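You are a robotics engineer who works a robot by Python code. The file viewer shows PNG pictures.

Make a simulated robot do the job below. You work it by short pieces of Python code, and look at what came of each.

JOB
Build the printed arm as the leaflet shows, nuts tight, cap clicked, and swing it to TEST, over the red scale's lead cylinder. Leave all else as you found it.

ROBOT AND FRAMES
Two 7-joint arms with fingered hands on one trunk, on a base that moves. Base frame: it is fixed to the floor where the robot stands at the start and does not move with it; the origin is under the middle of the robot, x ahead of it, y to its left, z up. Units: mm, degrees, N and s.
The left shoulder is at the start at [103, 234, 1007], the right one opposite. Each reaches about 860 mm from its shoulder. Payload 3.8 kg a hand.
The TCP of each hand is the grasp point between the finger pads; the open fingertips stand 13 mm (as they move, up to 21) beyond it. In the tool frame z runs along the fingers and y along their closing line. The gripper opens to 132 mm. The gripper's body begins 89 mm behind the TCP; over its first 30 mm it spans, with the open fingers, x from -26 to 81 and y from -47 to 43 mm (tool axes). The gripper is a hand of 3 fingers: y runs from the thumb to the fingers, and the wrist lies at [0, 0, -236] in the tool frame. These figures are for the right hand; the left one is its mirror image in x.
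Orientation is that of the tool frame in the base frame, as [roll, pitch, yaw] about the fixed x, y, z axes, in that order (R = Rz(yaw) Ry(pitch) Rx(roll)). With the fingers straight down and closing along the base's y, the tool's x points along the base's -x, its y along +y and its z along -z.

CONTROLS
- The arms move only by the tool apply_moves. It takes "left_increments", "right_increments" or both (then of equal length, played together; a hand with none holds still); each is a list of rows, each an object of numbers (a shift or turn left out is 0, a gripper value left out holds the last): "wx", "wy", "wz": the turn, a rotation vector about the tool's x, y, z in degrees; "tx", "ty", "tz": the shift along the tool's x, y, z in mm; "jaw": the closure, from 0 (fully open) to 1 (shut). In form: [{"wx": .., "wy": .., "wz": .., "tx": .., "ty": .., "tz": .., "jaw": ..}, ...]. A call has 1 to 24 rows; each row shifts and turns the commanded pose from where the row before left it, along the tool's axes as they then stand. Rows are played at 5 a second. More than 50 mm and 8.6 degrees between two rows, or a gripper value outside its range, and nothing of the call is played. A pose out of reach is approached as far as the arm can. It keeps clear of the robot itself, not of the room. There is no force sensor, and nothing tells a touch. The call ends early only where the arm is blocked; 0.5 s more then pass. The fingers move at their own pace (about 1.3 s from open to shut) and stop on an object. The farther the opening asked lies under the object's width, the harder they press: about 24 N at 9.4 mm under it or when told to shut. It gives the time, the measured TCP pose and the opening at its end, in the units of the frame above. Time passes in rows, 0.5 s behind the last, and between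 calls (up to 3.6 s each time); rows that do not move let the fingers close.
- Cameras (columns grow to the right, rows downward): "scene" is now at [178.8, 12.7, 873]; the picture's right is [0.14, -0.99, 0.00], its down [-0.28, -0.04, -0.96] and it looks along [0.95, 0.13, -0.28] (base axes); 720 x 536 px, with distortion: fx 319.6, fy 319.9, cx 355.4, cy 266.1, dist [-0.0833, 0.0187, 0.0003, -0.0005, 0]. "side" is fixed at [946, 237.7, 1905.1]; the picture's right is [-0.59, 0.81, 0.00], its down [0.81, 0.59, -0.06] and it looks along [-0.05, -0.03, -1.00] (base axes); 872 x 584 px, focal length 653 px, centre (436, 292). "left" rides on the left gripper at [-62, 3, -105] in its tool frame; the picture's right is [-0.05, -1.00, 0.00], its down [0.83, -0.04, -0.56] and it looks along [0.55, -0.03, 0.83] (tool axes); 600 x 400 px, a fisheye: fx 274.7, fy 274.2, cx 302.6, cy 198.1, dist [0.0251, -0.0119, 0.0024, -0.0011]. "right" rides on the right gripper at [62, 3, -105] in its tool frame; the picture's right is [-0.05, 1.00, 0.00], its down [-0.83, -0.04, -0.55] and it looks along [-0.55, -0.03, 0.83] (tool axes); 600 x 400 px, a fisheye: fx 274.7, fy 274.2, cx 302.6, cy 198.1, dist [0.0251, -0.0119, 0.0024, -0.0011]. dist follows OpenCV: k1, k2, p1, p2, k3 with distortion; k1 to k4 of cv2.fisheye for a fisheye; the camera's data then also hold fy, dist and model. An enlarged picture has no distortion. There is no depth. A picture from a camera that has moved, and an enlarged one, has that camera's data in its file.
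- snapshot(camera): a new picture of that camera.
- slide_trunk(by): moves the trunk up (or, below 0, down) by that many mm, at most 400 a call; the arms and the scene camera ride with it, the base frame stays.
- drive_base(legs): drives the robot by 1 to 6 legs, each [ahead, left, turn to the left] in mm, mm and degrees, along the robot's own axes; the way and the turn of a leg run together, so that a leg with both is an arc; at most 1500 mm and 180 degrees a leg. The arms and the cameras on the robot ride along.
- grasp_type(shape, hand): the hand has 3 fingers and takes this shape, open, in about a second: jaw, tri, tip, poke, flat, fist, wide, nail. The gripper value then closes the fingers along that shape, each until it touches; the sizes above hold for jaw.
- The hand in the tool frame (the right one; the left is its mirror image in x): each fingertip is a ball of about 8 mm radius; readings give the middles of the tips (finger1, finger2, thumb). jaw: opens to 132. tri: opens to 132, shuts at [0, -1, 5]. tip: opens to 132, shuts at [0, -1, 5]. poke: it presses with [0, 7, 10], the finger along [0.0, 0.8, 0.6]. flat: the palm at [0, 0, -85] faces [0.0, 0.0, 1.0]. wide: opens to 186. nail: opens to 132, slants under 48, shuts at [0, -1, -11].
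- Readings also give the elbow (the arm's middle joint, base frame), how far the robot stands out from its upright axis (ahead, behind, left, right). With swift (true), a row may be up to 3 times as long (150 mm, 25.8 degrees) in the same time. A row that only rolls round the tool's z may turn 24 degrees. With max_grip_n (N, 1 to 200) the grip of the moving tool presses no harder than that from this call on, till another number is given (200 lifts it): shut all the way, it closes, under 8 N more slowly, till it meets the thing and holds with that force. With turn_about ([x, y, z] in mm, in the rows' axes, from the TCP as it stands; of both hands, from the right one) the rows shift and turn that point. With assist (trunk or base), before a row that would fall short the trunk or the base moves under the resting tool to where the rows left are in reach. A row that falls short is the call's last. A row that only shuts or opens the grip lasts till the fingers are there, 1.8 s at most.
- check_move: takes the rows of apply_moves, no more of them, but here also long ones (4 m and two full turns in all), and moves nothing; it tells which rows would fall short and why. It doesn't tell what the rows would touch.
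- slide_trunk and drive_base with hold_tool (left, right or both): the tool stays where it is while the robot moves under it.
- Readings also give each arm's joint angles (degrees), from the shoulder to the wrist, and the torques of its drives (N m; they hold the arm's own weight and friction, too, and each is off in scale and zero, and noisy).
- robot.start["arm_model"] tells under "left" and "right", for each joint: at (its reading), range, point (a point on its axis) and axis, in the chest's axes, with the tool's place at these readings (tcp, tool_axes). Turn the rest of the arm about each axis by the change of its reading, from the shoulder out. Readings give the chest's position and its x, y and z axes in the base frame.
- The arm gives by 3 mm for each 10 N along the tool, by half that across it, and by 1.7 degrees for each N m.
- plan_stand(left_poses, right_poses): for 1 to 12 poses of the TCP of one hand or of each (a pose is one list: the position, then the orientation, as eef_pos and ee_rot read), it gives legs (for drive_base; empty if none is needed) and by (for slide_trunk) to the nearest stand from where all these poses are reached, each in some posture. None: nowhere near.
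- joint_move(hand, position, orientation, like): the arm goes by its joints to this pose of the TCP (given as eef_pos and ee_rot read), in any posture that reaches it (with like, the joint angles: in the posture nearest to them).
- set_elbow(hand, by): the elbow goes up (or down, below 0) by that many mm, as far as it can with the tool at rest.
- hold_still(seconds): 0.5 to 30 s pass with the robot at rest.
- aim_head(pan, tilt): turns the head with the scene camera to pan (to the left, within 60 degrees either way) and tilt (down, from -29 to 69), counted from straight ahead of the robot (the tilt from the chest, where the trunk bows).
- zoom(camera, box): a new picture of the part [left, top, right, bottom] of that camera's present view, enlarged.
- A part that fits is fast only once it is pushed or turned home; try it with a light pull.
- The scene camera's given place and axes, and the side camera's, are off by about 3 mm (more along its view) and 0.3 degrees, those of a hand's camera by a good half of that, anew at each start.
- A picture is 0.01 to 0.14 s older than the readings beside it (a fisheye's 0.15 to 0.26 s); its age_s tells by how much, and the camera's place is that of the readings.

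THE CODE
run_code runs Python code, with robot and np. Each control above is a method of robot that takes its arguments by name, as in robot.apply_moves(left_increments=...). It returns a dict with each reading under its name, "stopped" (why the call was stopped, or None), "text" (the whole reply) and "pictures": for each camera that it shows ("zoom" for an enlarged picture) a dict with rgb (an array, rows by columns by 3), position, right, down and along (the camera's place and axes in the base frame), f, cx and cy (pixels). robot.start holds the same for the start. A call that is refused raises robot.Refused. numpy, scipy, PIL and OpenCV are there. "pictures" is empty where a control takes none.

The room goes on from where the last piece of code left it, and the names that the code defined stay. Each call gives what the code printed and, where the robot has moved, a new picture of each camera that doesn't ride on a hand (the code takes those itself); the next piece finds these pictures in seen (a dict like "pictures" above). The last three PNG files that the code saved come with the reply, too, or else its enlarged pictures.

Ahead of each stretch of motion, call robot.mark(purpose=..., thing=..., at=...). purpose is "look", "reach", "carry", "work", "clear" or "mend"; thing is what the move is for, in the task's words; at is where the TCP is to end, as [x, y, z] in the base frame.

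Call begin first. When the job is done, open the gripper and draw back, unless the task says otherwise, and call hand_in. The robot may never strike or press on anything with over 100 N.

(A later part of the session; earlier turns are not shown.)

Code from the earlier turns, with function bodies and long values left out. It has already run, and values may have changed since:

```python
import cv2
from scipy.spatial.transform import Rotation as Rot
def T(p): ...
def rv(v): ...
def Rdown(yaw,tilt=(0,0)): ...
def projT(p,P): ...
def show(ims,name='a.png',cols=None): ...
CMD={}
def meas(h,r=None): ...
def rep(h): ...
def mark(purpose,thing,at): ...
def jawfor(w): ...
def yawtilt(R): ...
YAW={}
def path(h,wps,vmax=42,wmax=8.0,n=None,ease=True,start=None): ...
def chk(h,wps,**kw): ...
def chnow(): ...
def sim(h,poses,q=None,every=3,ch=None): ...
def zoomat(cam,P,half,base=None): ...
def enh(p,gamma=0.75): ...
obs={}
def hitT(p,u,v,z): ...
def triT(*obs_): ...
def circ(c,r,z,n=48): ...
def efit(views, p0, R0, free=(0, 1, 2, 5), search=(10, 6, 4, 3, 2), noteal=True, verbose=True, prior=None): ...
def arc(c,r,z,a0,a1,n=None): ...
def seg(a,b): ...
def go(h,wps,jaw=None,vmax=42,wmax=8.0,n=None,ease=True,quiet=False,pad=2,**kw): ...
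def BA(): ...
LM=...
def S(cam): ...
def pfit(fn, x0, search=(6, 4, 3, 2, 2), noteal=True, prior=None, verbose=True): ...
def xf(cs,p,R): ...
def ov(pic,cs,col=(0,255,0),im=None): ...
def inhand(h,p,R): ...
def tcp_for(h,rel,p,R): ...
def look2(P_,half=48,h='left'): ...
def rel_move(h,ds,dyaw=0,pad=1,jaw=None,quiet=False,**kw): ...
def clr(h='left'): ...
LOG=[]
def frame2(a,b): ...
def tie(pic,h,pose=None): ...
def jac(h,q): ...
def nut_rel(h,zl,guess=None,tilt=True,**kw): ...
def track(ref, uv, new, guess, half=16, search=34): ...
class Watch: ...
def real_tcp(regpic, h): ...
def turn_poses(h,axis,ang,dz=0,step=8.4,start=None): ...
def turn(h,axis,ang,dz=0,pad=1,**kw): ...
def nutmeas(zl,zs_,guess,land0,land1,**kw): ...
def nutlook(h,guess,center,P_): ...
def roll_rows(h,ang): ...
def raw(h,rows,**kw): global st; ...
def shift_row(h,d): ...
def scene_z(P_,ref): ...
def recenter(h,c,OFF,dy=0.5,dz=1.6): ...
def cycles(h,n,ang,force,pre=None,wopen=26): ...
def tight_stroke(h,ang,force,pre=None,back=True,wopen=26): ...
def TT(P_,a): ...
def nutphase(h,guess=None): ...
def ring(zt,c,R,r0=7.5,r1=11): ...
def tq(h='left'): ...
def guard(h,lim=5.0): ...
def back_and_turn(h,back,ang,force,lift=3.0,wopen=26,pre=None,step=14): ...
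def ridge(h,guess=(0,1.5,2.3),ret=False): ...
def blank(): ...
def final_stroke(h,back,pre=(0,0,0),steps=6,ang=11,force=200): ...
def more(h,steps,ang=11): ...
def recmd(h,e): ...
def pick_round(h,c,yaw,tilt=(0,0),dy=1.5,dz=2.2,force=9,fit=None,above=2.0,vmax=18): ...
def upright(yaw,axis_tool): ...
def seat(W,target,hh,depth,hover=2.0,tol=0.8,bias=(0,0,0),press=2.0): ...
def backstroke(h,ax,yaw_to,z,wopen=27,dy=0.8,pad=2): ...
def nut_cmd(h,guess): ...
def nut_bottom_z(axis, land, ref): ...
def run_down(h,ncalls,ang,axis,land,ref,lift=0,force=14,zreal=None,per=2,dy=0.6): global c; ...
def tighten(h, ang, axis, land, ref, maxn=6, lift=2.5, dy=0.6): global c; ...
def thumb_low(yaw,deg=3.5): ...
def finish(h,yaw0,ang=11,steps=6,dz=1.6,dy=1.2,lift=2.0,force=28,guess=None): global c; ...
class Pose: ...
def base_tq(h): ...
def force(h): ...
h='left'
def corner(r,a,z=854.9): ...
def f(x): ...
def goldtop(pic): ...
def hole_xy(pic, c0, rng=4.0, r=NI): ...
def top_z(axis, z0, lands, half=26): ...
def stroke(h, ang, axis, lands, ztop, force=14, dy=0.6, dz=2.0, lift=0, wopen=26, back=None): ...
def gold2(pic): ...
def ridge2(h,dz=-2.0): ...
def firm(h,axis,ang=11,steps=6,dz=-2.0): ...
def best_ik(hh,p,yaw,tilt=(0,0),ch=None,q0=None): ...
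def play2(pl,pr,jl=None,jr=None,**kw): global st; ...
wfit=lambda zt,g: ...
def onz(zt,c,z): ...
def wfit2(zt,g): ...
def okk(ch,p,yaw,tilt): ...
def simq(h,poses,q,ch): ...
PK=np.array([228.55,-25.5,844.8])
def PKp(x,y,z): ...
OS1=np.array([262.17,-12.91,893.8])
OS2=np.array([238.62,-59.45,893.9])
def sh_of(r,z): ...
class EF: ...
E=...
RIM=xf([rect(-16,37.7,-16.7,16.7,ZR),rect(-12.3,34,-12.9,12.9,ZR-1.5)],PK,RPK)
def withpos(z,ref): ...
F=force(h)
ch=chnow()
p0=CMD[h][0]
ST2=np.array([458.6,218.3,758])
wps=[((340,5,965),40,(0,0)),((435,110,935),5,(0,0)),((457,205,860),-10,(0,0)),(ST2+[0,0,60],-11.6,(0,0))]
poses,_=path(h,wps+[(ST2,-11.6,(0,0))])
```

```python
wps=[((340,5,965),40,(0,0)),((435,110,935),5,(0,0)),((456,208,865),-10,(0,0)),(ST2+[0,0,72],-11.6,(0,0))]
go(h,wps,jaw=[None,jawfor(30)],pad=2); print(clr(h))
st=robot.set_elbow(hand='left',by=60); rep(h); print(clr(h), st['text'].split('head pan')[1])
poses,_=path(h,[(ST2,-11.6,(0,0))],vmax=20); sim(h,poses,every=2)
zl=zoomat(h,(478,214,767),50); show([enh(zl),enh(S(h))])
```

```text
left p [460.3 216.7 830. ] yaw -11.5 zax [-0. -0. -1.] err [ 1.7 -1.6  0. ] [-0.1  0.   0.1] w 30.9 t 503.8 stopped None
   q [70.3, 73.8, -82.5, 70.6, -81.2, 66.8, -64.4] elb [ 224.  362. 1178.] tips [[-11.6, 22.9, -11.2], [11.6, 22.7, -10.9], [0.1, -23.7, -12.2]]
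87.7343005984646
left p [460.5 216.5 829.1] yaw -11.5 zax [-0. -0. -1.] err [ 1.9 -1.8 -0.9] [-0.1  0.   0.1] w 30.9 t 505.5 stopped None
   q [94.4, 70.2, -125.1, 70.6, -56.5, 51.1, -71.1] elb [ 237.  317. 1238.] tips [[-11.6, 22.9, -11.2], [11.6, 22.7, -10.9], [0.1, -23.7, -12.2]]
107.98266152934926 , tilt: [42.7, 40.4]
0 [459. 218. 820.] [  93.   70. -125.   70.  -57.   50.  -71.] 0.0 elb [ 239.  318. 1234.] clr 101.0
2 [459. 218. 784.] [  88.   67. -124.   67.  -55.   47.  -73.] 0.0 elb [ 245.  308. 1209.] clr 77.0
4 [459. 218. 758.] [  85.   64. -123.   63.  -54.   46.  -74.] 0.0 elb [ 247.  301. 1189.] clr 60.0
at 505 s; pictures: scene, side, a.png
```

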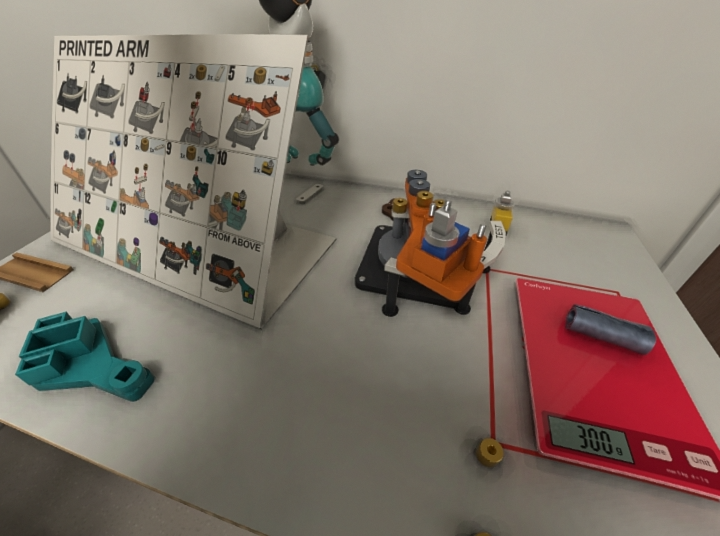

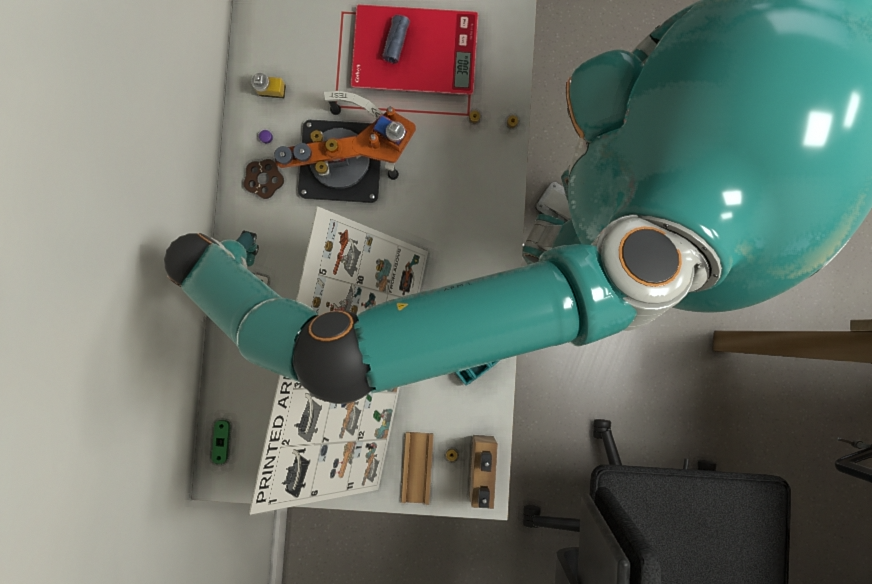

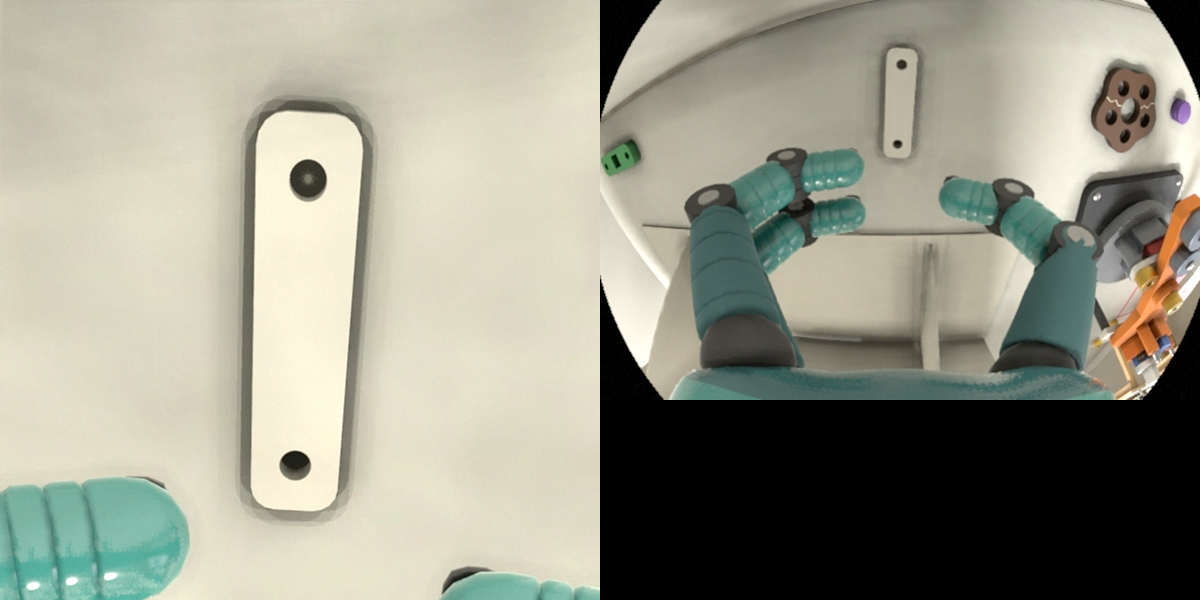

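```python
def strap_holes(zt,guess):
    out=[]
    for g in guess:
        uv=projT(zt,g)[0]; im=np.asarray(zt['rgb']).astype(float).mean(-1); s_=zt['f']/np.linalg.norm(T(zt['position'])-g); r=int(7*s_)
        y0,x0=max(int(uv[1])-r,0),max(int(uv[0])-r,0); sub=im[y0:y0+2*r,x0:x0+2*r]; m=sub<0.62*np.percentile(sub,80)
        n,lab,stt,cen=cv2.connectedComponentsWithStats(m.astype(np.uint8)); k=min(range(1,n),key=lambda k:np.hypot(*(cen[k]+[x0,y0]-uv))+(1e3 if stt[k,4]<20 else 0))
        c=hitT(zt,cen[k][0]+x0+.5,cen[k][1]+y0+.5,g[2]); x=pfit(lambda x:[(zt,[circ(x,x[2],g[2],30)])],[c[0],c[1],3.3],search=(5,3,2),verbose=False); out.append(np.array([x[0],x[1],g[2]]))
    return out
zt=tie(zl,h,CMD[h]); e_=meas(h)[0]-CMD[h][0]
ha,hb_=strap_holes(zt,[LM['s2a']-e_,LM['s2b']-e_]); print(ha,hb_,np.linalg.norm(ha-hb_),e_)
u_=(ha-hb_)/np.linalg.norm(ha-hb_); ys=np.degrees(np.arctan2(u_[1],u_[0])); tg=(ha+hb_)/2-19.2*u_; print(ys,tg)
go(h,[(np.r_[tg[:2],795],ys,(0,0)),(np.r_[tg[:2],772],ys,(0,0))],vmax=22,pad=3); print('clr',clr(h))
zl=zoomat(h,(474,215,767),46); zt=tie(zl,h,CMD[h]); e_=meas(h)[0]-CMD[h][0]
ha,hb_=strap_holes(zt,[LM['s2a']-e_,LM['s2b']-e_]); print(ha,hb_,np.linalg.norm(ha-hb_),e_)
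show([ov(zt,[circ(ha,3.3,ha[2]),circ(hb_,3.3,hb_[2])])])
```

```text
[502.5  211.98 767.93] [451.59 222.56 767.71] 51.99367317225165 [ 1.85 -1.76 -0.9 ]
-11.733427771287442 [458.25 221.18 767.74]
left p [459.3 220.9 772.2] yaw -11.5 zax [-0. -0. -1.] err [ 1.1 -0.2  0.2] [-0.1  0.   0.2] w 30.9 t 507.6 stopped None
   q [84.5, 65.9, -120.6, 64.5, -56.7, 47.6, -73.2] elb [ 244.  310. 1199.] tips [[-11.6, 22.9, -11.2], [11.6, 22.7, -10.9], [0.1, -23.7, -12.2]]
clr 67.03991855929097
[503.16 209.55 766.83] [452.39 220.16 766.61] 51.87224150678651 [ 1.07 -0.25  0.2 ]
at 508 s; pictures: scene, side, a.png
```

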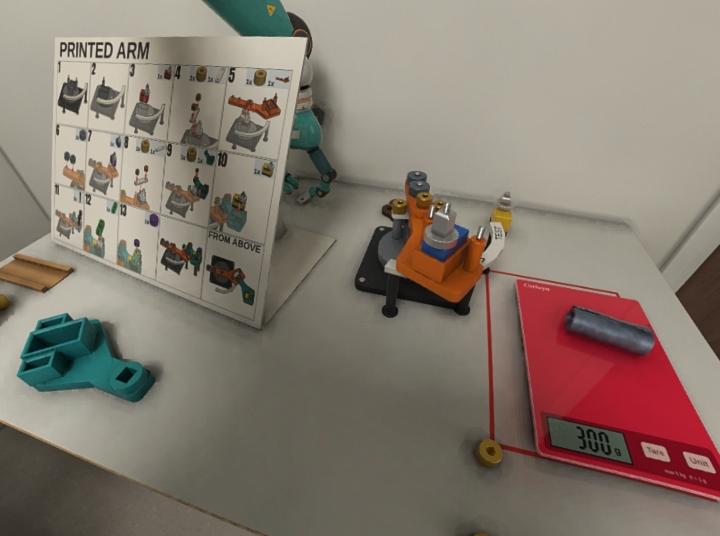

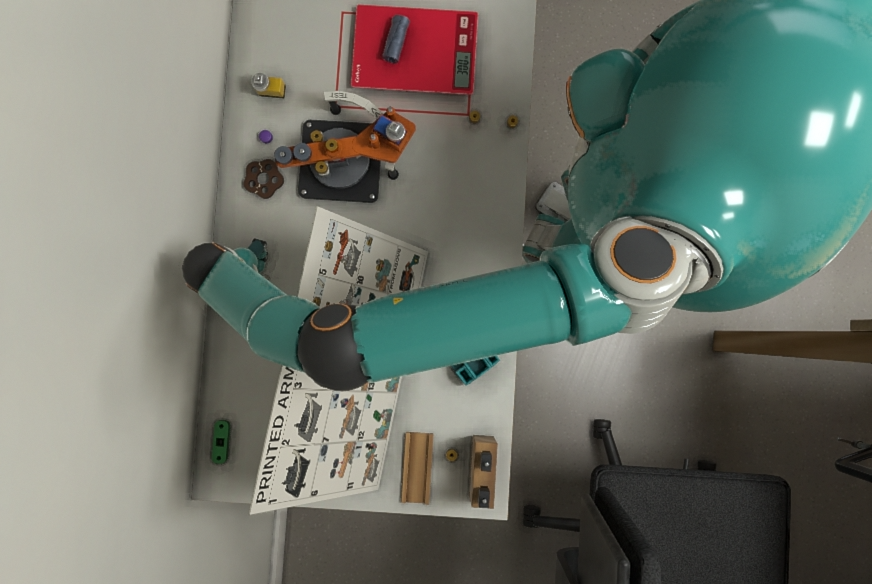

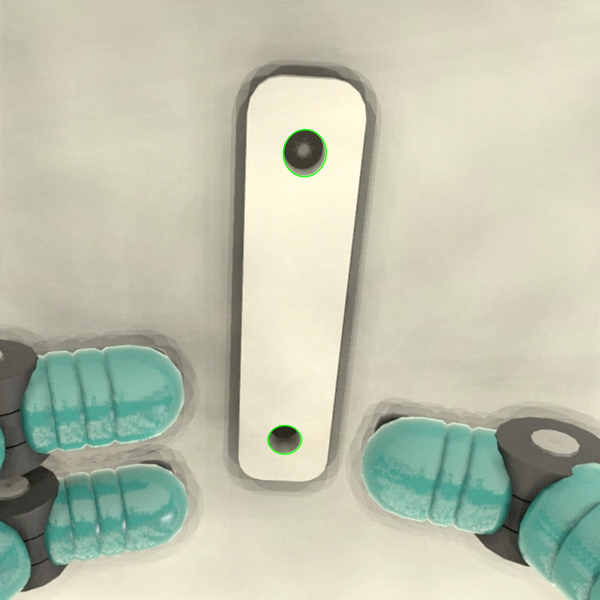

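```python
u_=(ha-hb_)/np.linalg.norm(ha-hb_); tg=(ha+hb_)/2-19.2*u_+Rdown(ys)@np.array([0,0.4,0]); base_tq(h)
go(h,[(np.r_[tg[:2],757.4],ys,(0,0))],vmax=7,pad=2); print('clr',clr(h),force(h).round(1))
raw(h,[dict(jaw=1.0),dict(tz=0.0)],max_grip_n=5); rep(h)
mark('carry','second strap',(258,-20,880))
rel_move(h,[(0,0,8)]*3,pad=3)
zl=zoomat(h,meas(h)[0]+[18,-4,10],46); zs=zoomat('scene',meas(h)[0]+[10,0,10],60); show([enh(zl),enh(zs)])
```

```text
left p [459.9 219.1 756.7] yaw -11.5 zax [-0. -0. -1.] err [ 0.9 -0.1 -0.7] [-0.1  0.   0.2] w 30.6 t 508.9 stopped None
   q [82.0, 63.9, -119.6, 61.4, -55.9, 47.2, -74.4] elb [ 241.  306. 1184.] tips [[-11.6, 22.9, -11.2], [11.6, 22.7, -10.9], [0.1, -23.7, -12.2]]
clr 57.07408132077231 [-0.2 -0.4 -1.9]
left p [459.9 218.7 756.4] yaw -11.5 zax [-0. -0. -1.] err [ 0.8 -0.5 -1. ] [-0.2  0.   0.2] w 15.5 t 509.8 stopped None
   q [82.0, 63.9, -119.6, 61.4, -55.8, 47.2, -74.5] elb [ 247.  301. 1181.] tips [[-11.9, 13.8, -11.0], [12.3, 13.8, -11.2], [-0.7, -18.4, -11.8]]
left p [458.6 219.5 780.6] yaw -11.5 zax [-0. -0. -1.] err [-0.4  0.3 -0.8] [-0.1  0.   0.2] w 0.0 t 511.5 stopped None
   q [85.5, 66.7, -120.3, 65.5, -57.5, 48.5, -72.5] elb [ 241.  314. 1201.] tips [[-12.0, 4.0, -11.1], [12.4, 4.2, -10.7], [0.3, -7.7, -12.2]]
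at 512 s; pictures: scene, side, a.png
```

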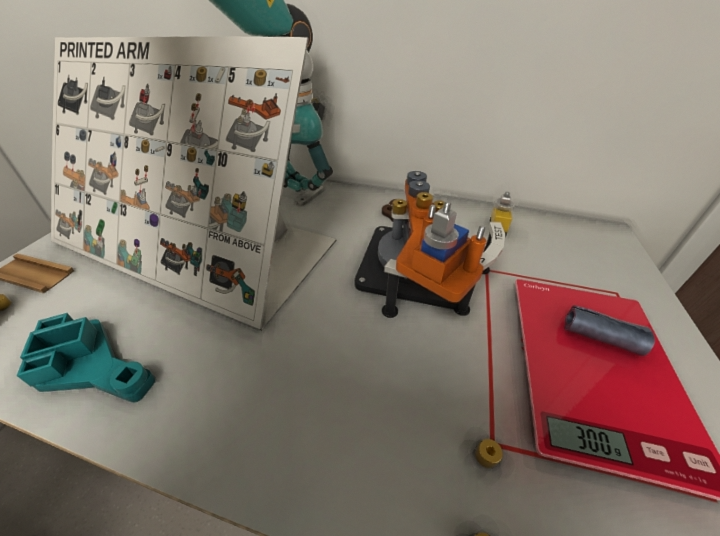

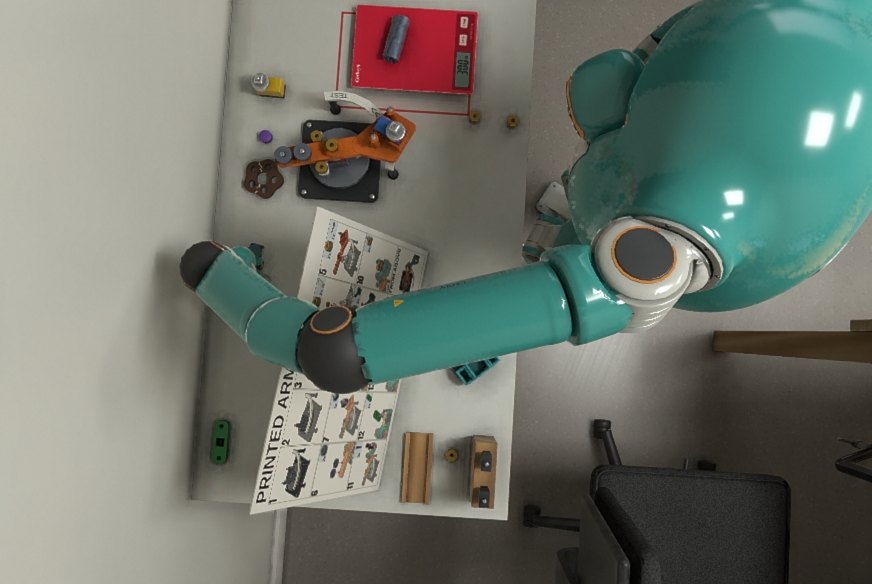

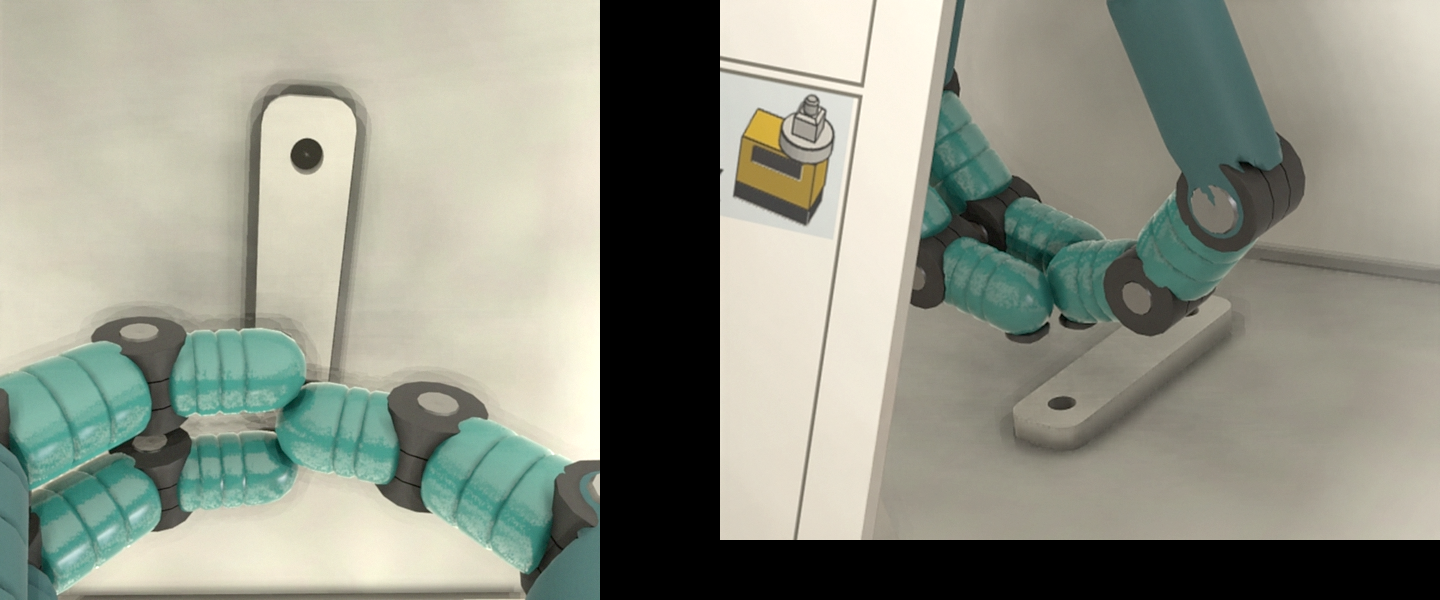

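```python
mark('mend','second strap',np.r_[tg[:2],756])
rel_move(h,[(0,0,0),(0,0,-5),(0,0,-6)],jaw=[jawfor(29),None,None],pad=3)
zl=zoomat(h,(474,215,767),46); zt=tie(zl,h,CMD[h]); e_=meas(h)[0]-CMD[h][0]
ha,hb_=strap_holes(zt,[LM['s2a']-e_,LM['s2b']-e_]); print(ha,hb_,np.linalg.norm(ha-hb_),e_)
u_=(ha-hb_)/np.linalg.norm(ha-hb_); ys=np.degrees(np.arctan2(u_[1],u_[0])); tg=(ha+hb_)/2-19.0*u_+Rdown(ys)@np.array([0,0.4,0]); base_tq(h); print(ys,tg)
go(h,[(np.r_[tg[:2],755.2],ys,(0,0))],vmax=7,pad=3); print('clr',clr(h),force(h).round(1))
zl=zoomat(h,(462,218,765),30); zs=zoomat('scene',(462,218,768),40); show([enh(zl),enh(zs)])
```

```text
left p [459.2 219.7 770.1] yaw -11.5 zax [-0. -0. -1.] err [ 0.2  0.5 -0.3] [-0.1  0.   0.2] w 28.3 t 513.7 stopped None
   q [83.9, 65.7, -119.8, 63.9, -57.1, 48.0, -73.1] elb [ 244.  308. 1194.] tips [[-12.2, 21.2, -11.1], [12.0, 21.7, -11.2], [0.0, -23.5, -12.4]]
[502.35 208.15 767.33] [452.55 218.89 767.11] 50.94839986288809 [ 0.18  0.5  -0.3 ]
-12.164487646547359 [458.96 217.92 767.13]
left p [460.3 218.5 757.5] yaw -12.0 zax [ 0. -0. -1.] err [1.3 0.6 2.3] [-0.  -0.1  0.2] w 28.7 t 515.5 stopped None
   q [81.9, 64.1, -119.0, 61.9, -56.8, 47.3, -74.2] elb [ 244.  306. 1182.] tips [[-12.2, 21.2, -11.1], [12.0, 21.7, -11.2], [0.0, -23.5, -12.4]]
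clr 56.78208680156667 [ 0.2 -0.4 -2.3]
at 516 s; pictures: scene, side, a.png
```

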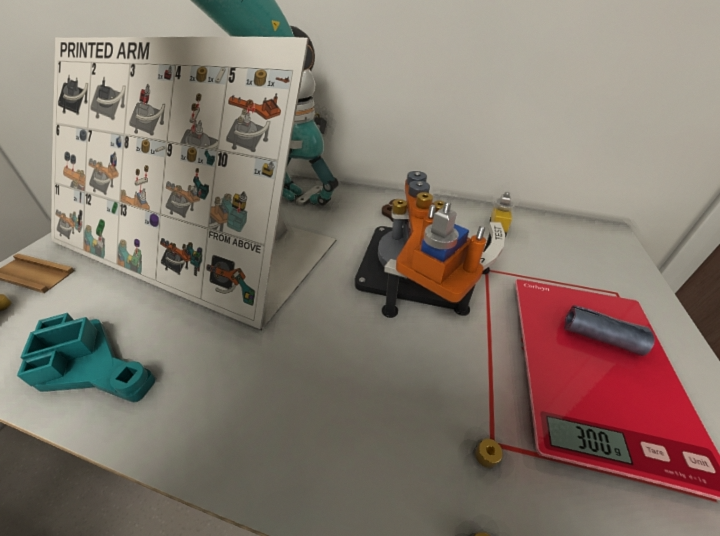

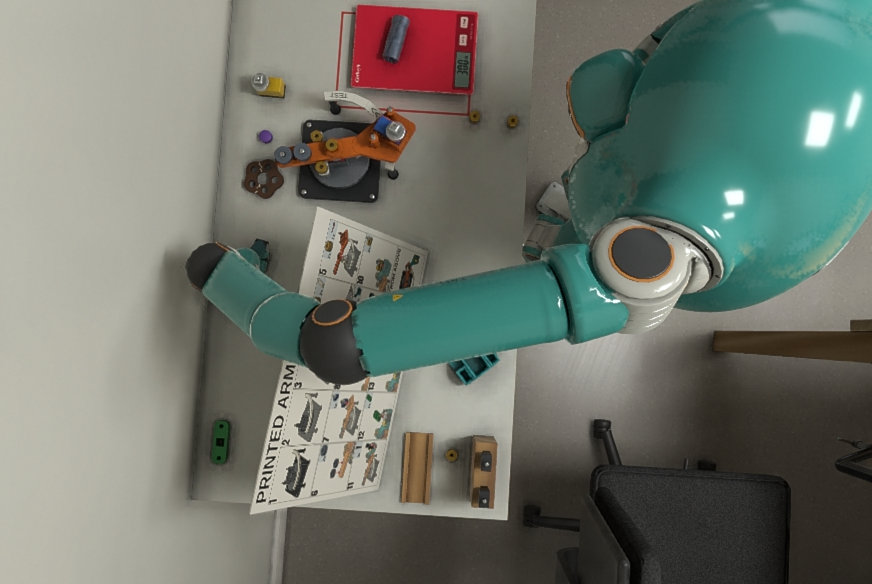

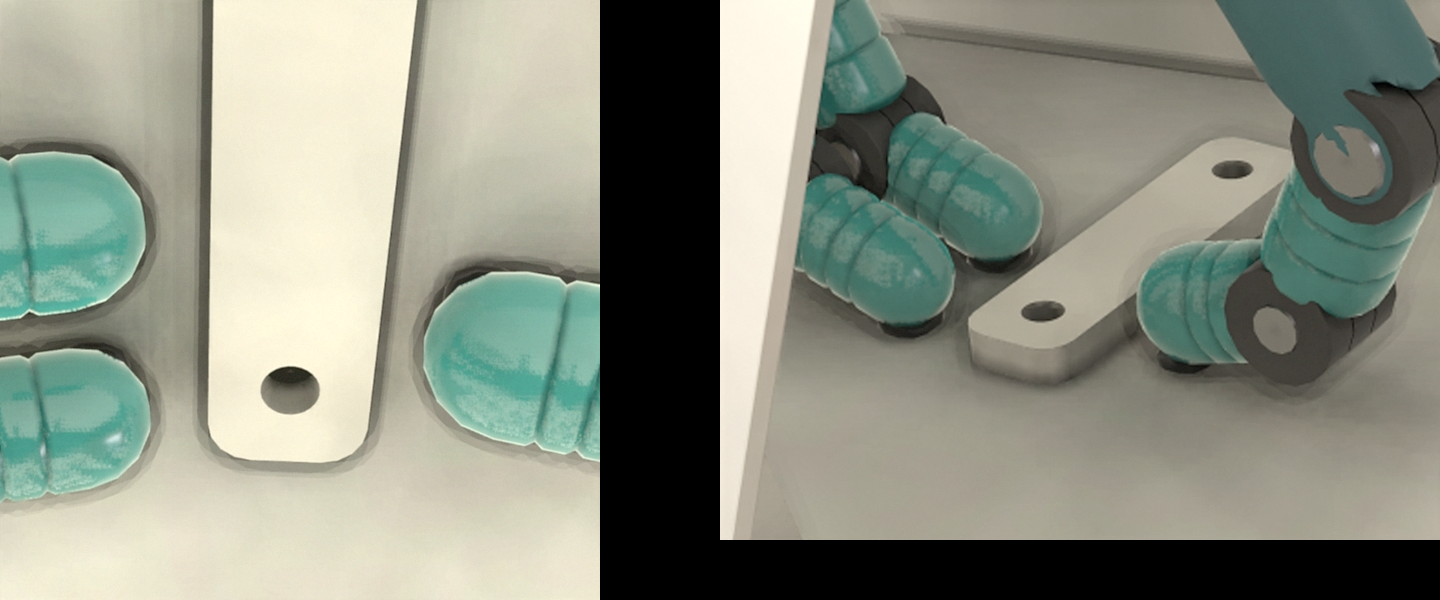

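```python
tl=thumb_low(ys,2.4); p1=CMD[h][0]+np.array([0.4,0,-0.8])+(Rdown(ys)-Rdown(ys,tl))@np.array([0,0,-8.])
go(h,[(p1,ys,tl)],pad=2); print(force(h).round(1))
raw(h,[dict(jaw=1.0),dict(tz=0.0),dict(tz=0.0)],max_grip_n=5); rep(h); print(force(h).round(1))
zl=zoomat(h,(462,218,765),30); zs=zoomat('scene',(462,218,768),40); show([enh(zl),enh(zs)])
```

```text
left p [460.3 218.  757.6] yaw -12.1 zax [ 0.01  0.04 -1.  ] err [ 0.8 -0.3  3.2] [-0.4 -0.2  0.1] w 29.1 t 516.2 stopped None
   q [83.1, 63.1, -120.8, 62.5, -58.8, 47.2, -71.2] elb [ 246.  298. 1186.] tips [[-12.4, 23.2, -9.4], [11.9, 22.6, -9.7], [0.0, -22.9, -13.2]]
[ 0.7  0.9 -2.6]
left p [459.9 218.3 757.1] yaw -11.9 zax [ 0.01  0.04 -1.  ] err [0.5 0.1 2.7] [-0.4 -0.2  0.3] w 14.0 t 517.3 stopped None
   q [83.1, 63.2, -120.7, 62.4, -58.8, 47.1, -71.3] elb [ 247.  301. 1184.] tips [[-11.7, 13.5, -10.2], [11.9, 12.3, -11.5], [-0.3, -18.8, -11.8]]
[ 0.4  0.8 -3.4]
at 517 s; pictures: scene, side, a.png
```

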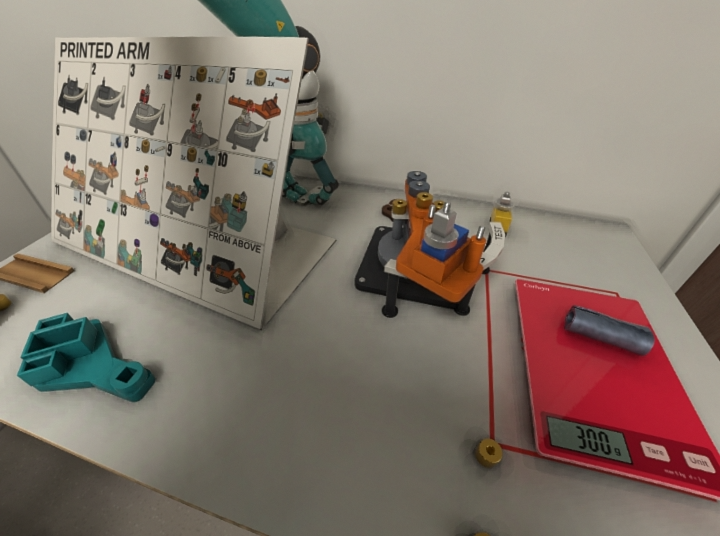

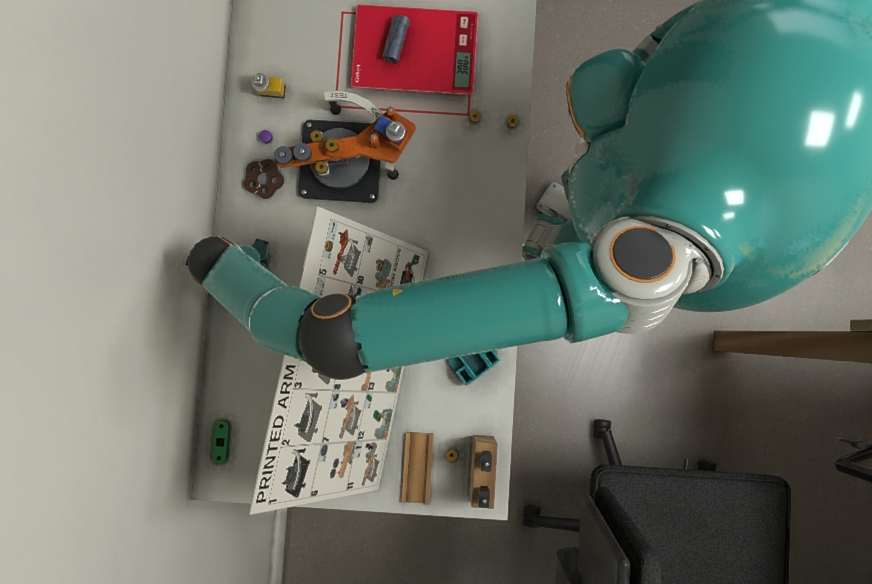

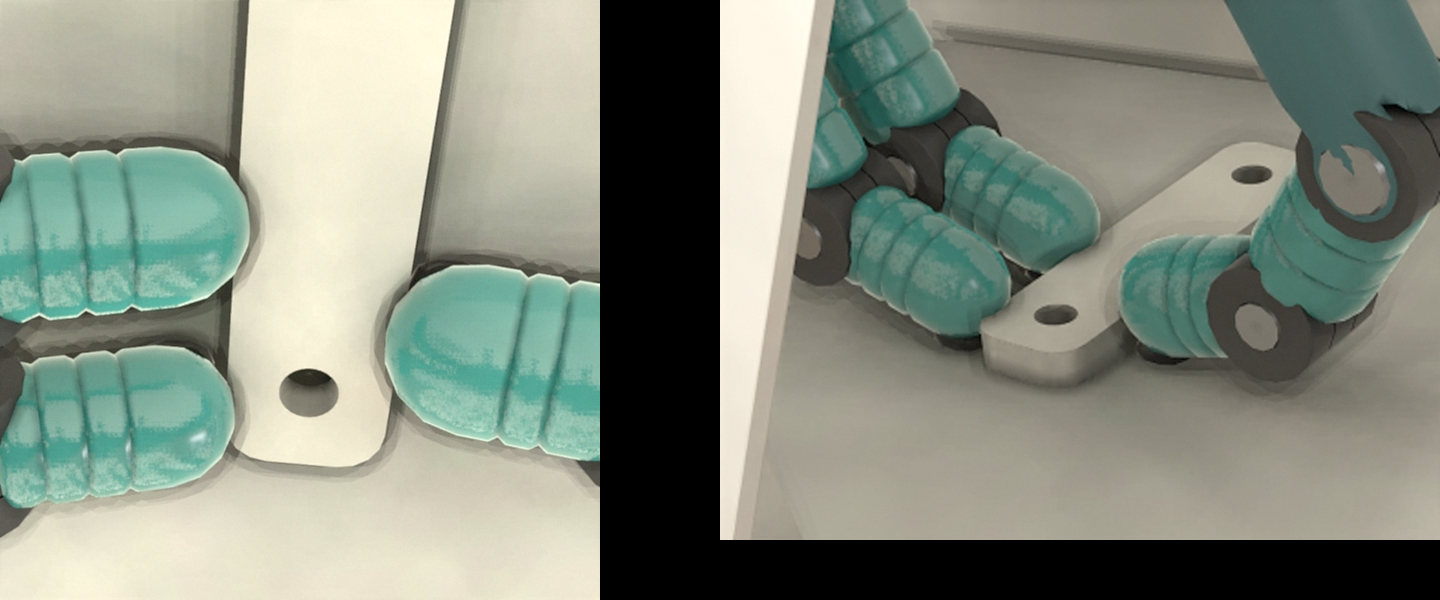

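```python
mark('carry','second strap',(258,-20,880))
rel_move(h,[(0,0,4),(0,0,6),(0,0,8)],pad=3)
zl=zoomat(h,meas(h)[0]+[18,-4,10],46); zs=zoomat('scene',meas(h)[0]+[10,0,10],50); show([enh(zl),enh(zs)])
```

```text
left p [460.3 219.  773.2] yaw -12.1 zax [ 0.01  0.04 -1.  ] err [0.9 0.7 0.8] [-0.2 -0.2  0.1] w 12.0 t 518.7 stopped None
   q [85.4, 65.0, -121.2, 65.1, -59.9, 48.2, -70.1] elb [ 245.  305. 1197.] tips [[-11.5, 11.9, -11.3], [12.5, 11.3, -11.4], [-0.5, -17.8, -11.4]]
at 519 s; pictures: scene, side, a.png
```

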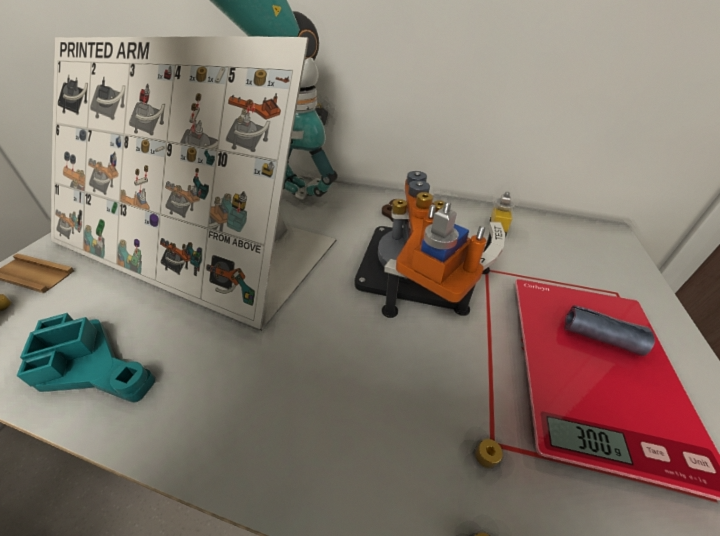

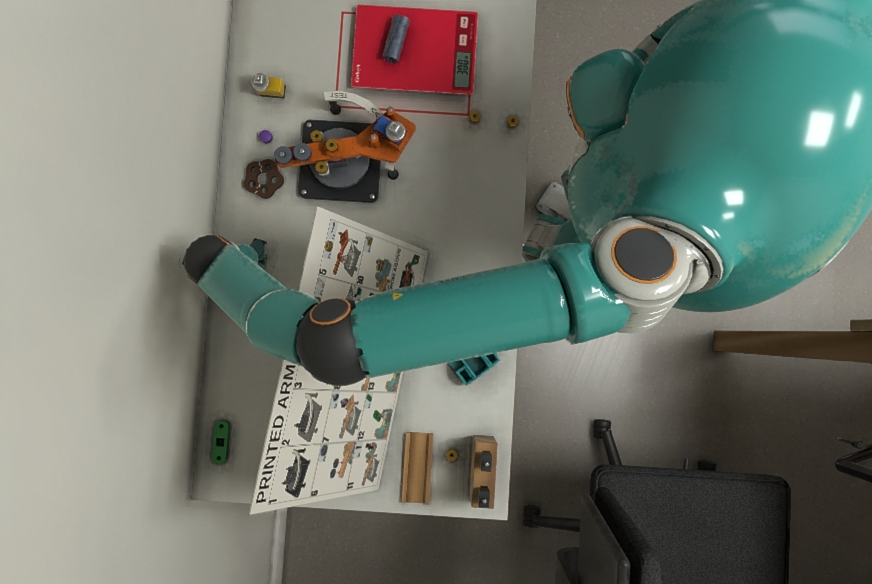

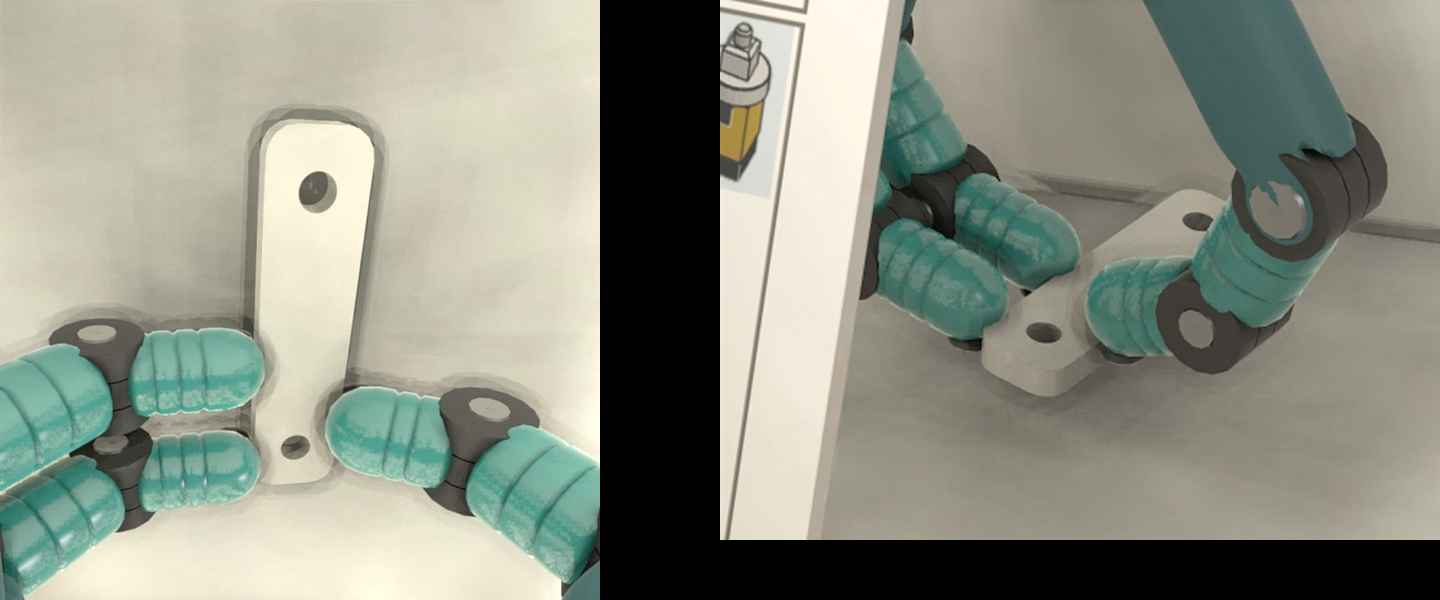

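```python
def rrect(L,Wd,r,z):
    pts=[]
    for cx,cy,a0 in ((L-r,Wd-r,0),(-L+r,Wd-r,90),(-L+r,-Wd+r,180),(L-r,-Wd+r,270)): pts+=list(arc((cx,cy),r,z,a0,a0+90,4))
    return np.array(pts+[pts[0]])
zs2=zoomat('scene',meas(h)[0]+[2,0,6],30)
Xa,ea=triT((zl,(317.5,191.5)),(zs,(1197-720,221))); Xb,eb=triT((zl,(294.5,447)),(zs,(1043-720,332))); print(Xa,Xb,ea,eb,np.linalg.norm(Xa-Xb))
p_,R_=frame2(Xa,Xb)
SL=[circ((26,0),3.25,0,24),circ((-26,0),3.25,0,24),seg((-2,9,0),(31,9,0)),seg((-8,-9,0),(31,-9,0)),seg((36,-4,0),(36,4,0)),seg((-36,-4,0),(-36,4,0))]
SS=[circ((26,0),3.25,0,24),circ((-26,0),3.25,0,24),seg((-36,-4,-6),(-36,4,-6)),seg((-36,-4,0),(-36,4,0)),seg((5,9,0),(31,9,0)),seg((-31,-9,-6),(-26,-9,-6))]
pq,Rq=efit([(zl,SL),(zs,SS)],p_,R_@rv([15,0,0]),free=range(6),search=(8,5,4,3,2))
print('in tool',meas(h)[1].T@(pq-meas(h)[0]),np.degrees(Rot.from_matrix(Rdown(0).T@Rdown(0)@rv([0,0,12])@Rq).as_rotvec()).round(1))
M=[rrect(36,9,5,0),rrect(36,9,5,-6)]
show([cv2.resize(ov(p,xf(M,pq,Rq)),None,fx=1.35,fy=1.35,interpolation=cv2.INTER_CUBIC) for p in (zl,zs2)]); show([cv2.resize(enh(zs2),None,fx=1.8,fy=1.8,interpolation=cv2.INTER_CUBIC)],'b.png')
```

```text
[501.38 207.84 780.8 ] [450.76 219.03 780.47] [0.11 0.11] [0.19 0.19] 51.84345913667375
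fit [475.99 213.38 780.42] yaw -12.31 tilt [11.97 -2.5 ] n 267 / 287 med 0.20
in tool [-16.5   -1.92  -7.24] [12.2  0.1 -0.3]
at 519 s; pictures: a.png, b.png
```

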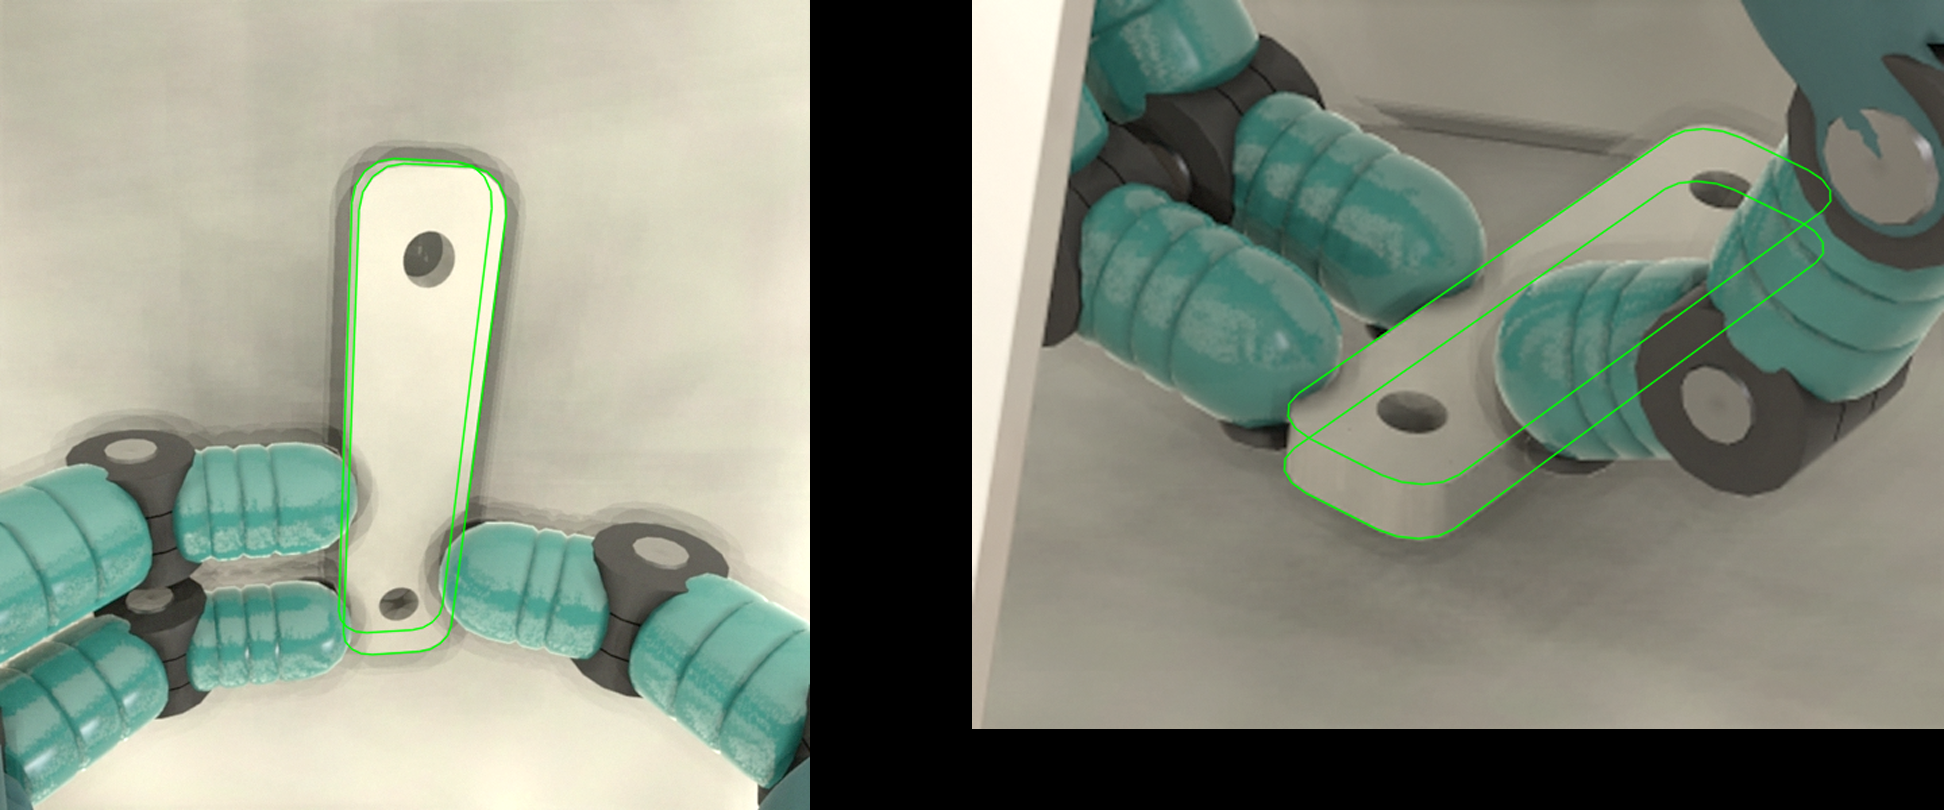

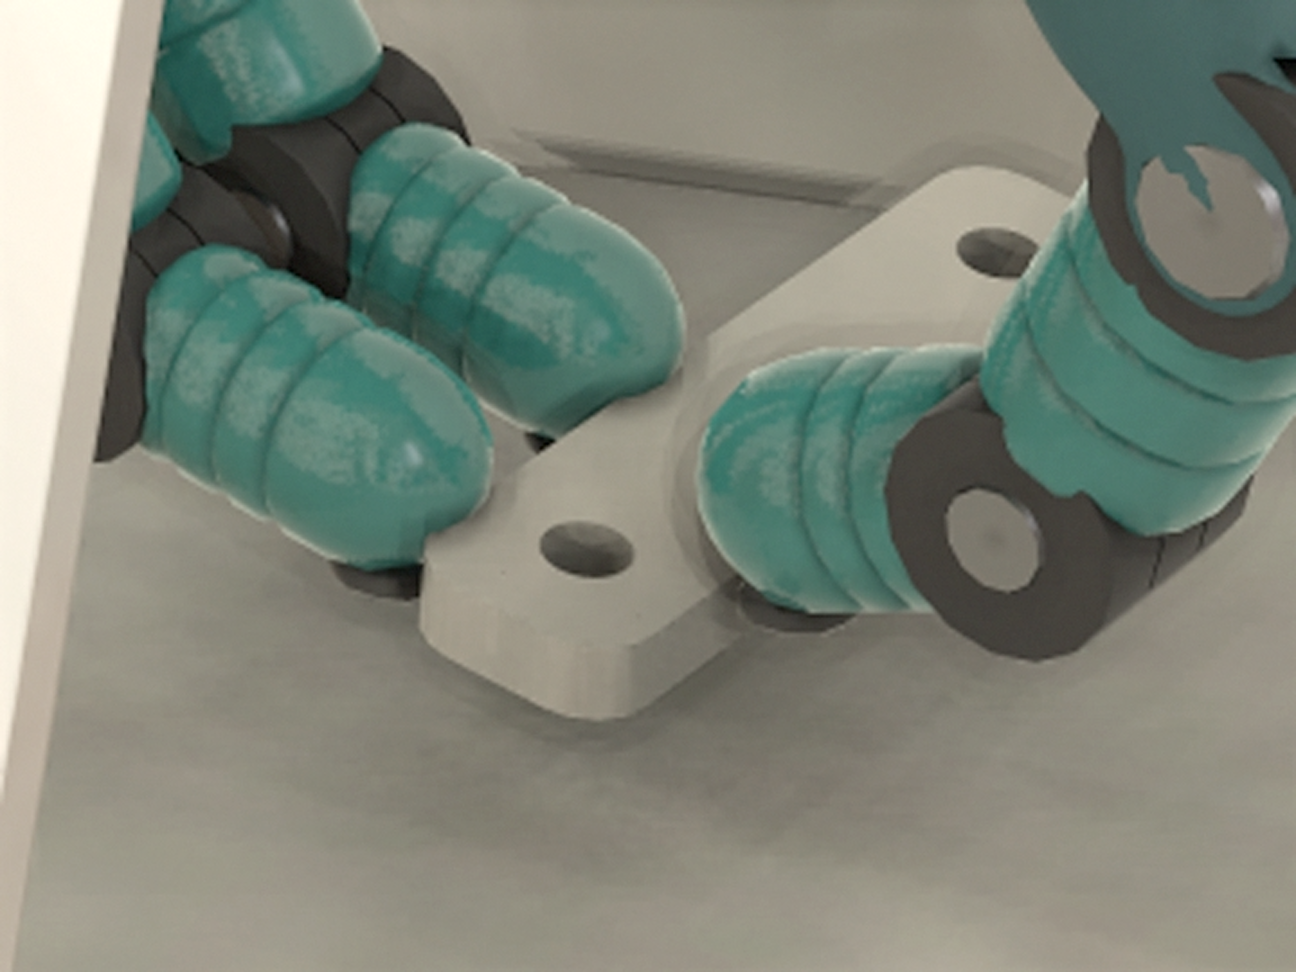

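```python
RELT=inhand(h,pq,Rq)
a_,b_=OS2.copy(),OS1.copy(); a_[2]=b_[2]=893.7; pc,Rc=frame2(a_,b_)
tp,ty_,tt=tcp_for(h,RELT,pc+[0,0,6+16],Rc); print(tp,ty_,tt)
def rolled(y,deg): return thumb_low(y,deg)
p0=CMD[h][0]; wps=[(p0+[0,-6,35],-14,rolled(-14,1)),((448,150,865),-30,rolled(-30,-3)),((400,75,905),-60,rolled(-60,-7)),((320,15,925),-95,rolled(-95,-9.5)),(tp+[10,0,8],ty_+3,tt),(tp,ty_,tt)]
poses=chk(h,wps,vmax=26,wmax=6); Q,e,cl,pts=simq(h,poses,np.array(st[h+'_joint angles']),chnow()); print(e,cl,Q.max(0).round(0),Q.min(0).round(0))
go(h,wps,vmax=26,wmax=6,pad=3)
zl,zs=look2(pc+[0,0,10],48); show([enh(zl),enh(zs)])
```

```text
[258.33 -21.73 908.16] -116.59703623108292 [4.26 9.08]
21 every row is in reach
left fingertips at the last pose, as now bent (base frame): [[738.0, -39.0, 916.0], [761.0, -37.0, 916.0], [747.0, -9.0, 923.0]]
0.0008844546572640182 77.4379479834709 [ 105.   69. -107.  100.  -60.   69.  -71.] [  87.   56. -121.   66.  -68.   49. -125.]
left p [259.3 -22.6 907. ] yaw -116.7 zax [-0.16  0.07 -0.98] err [ 1.  -0.9 -1.2] [-0.2 -0.  -0. ] w 11.2 t 523.6 stopped None
   q [105.7, 55.8, -108.6, 100.4, -67.4, 65.9, -124.9] elb [ 249.  218. 1280.] tips [[-12.2, 11.5, -10.1], [12.5, 11.3, -11.4], [0.3, -17.4, -12.1]]
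at 524 s; pictures: scene, side, a.png
```

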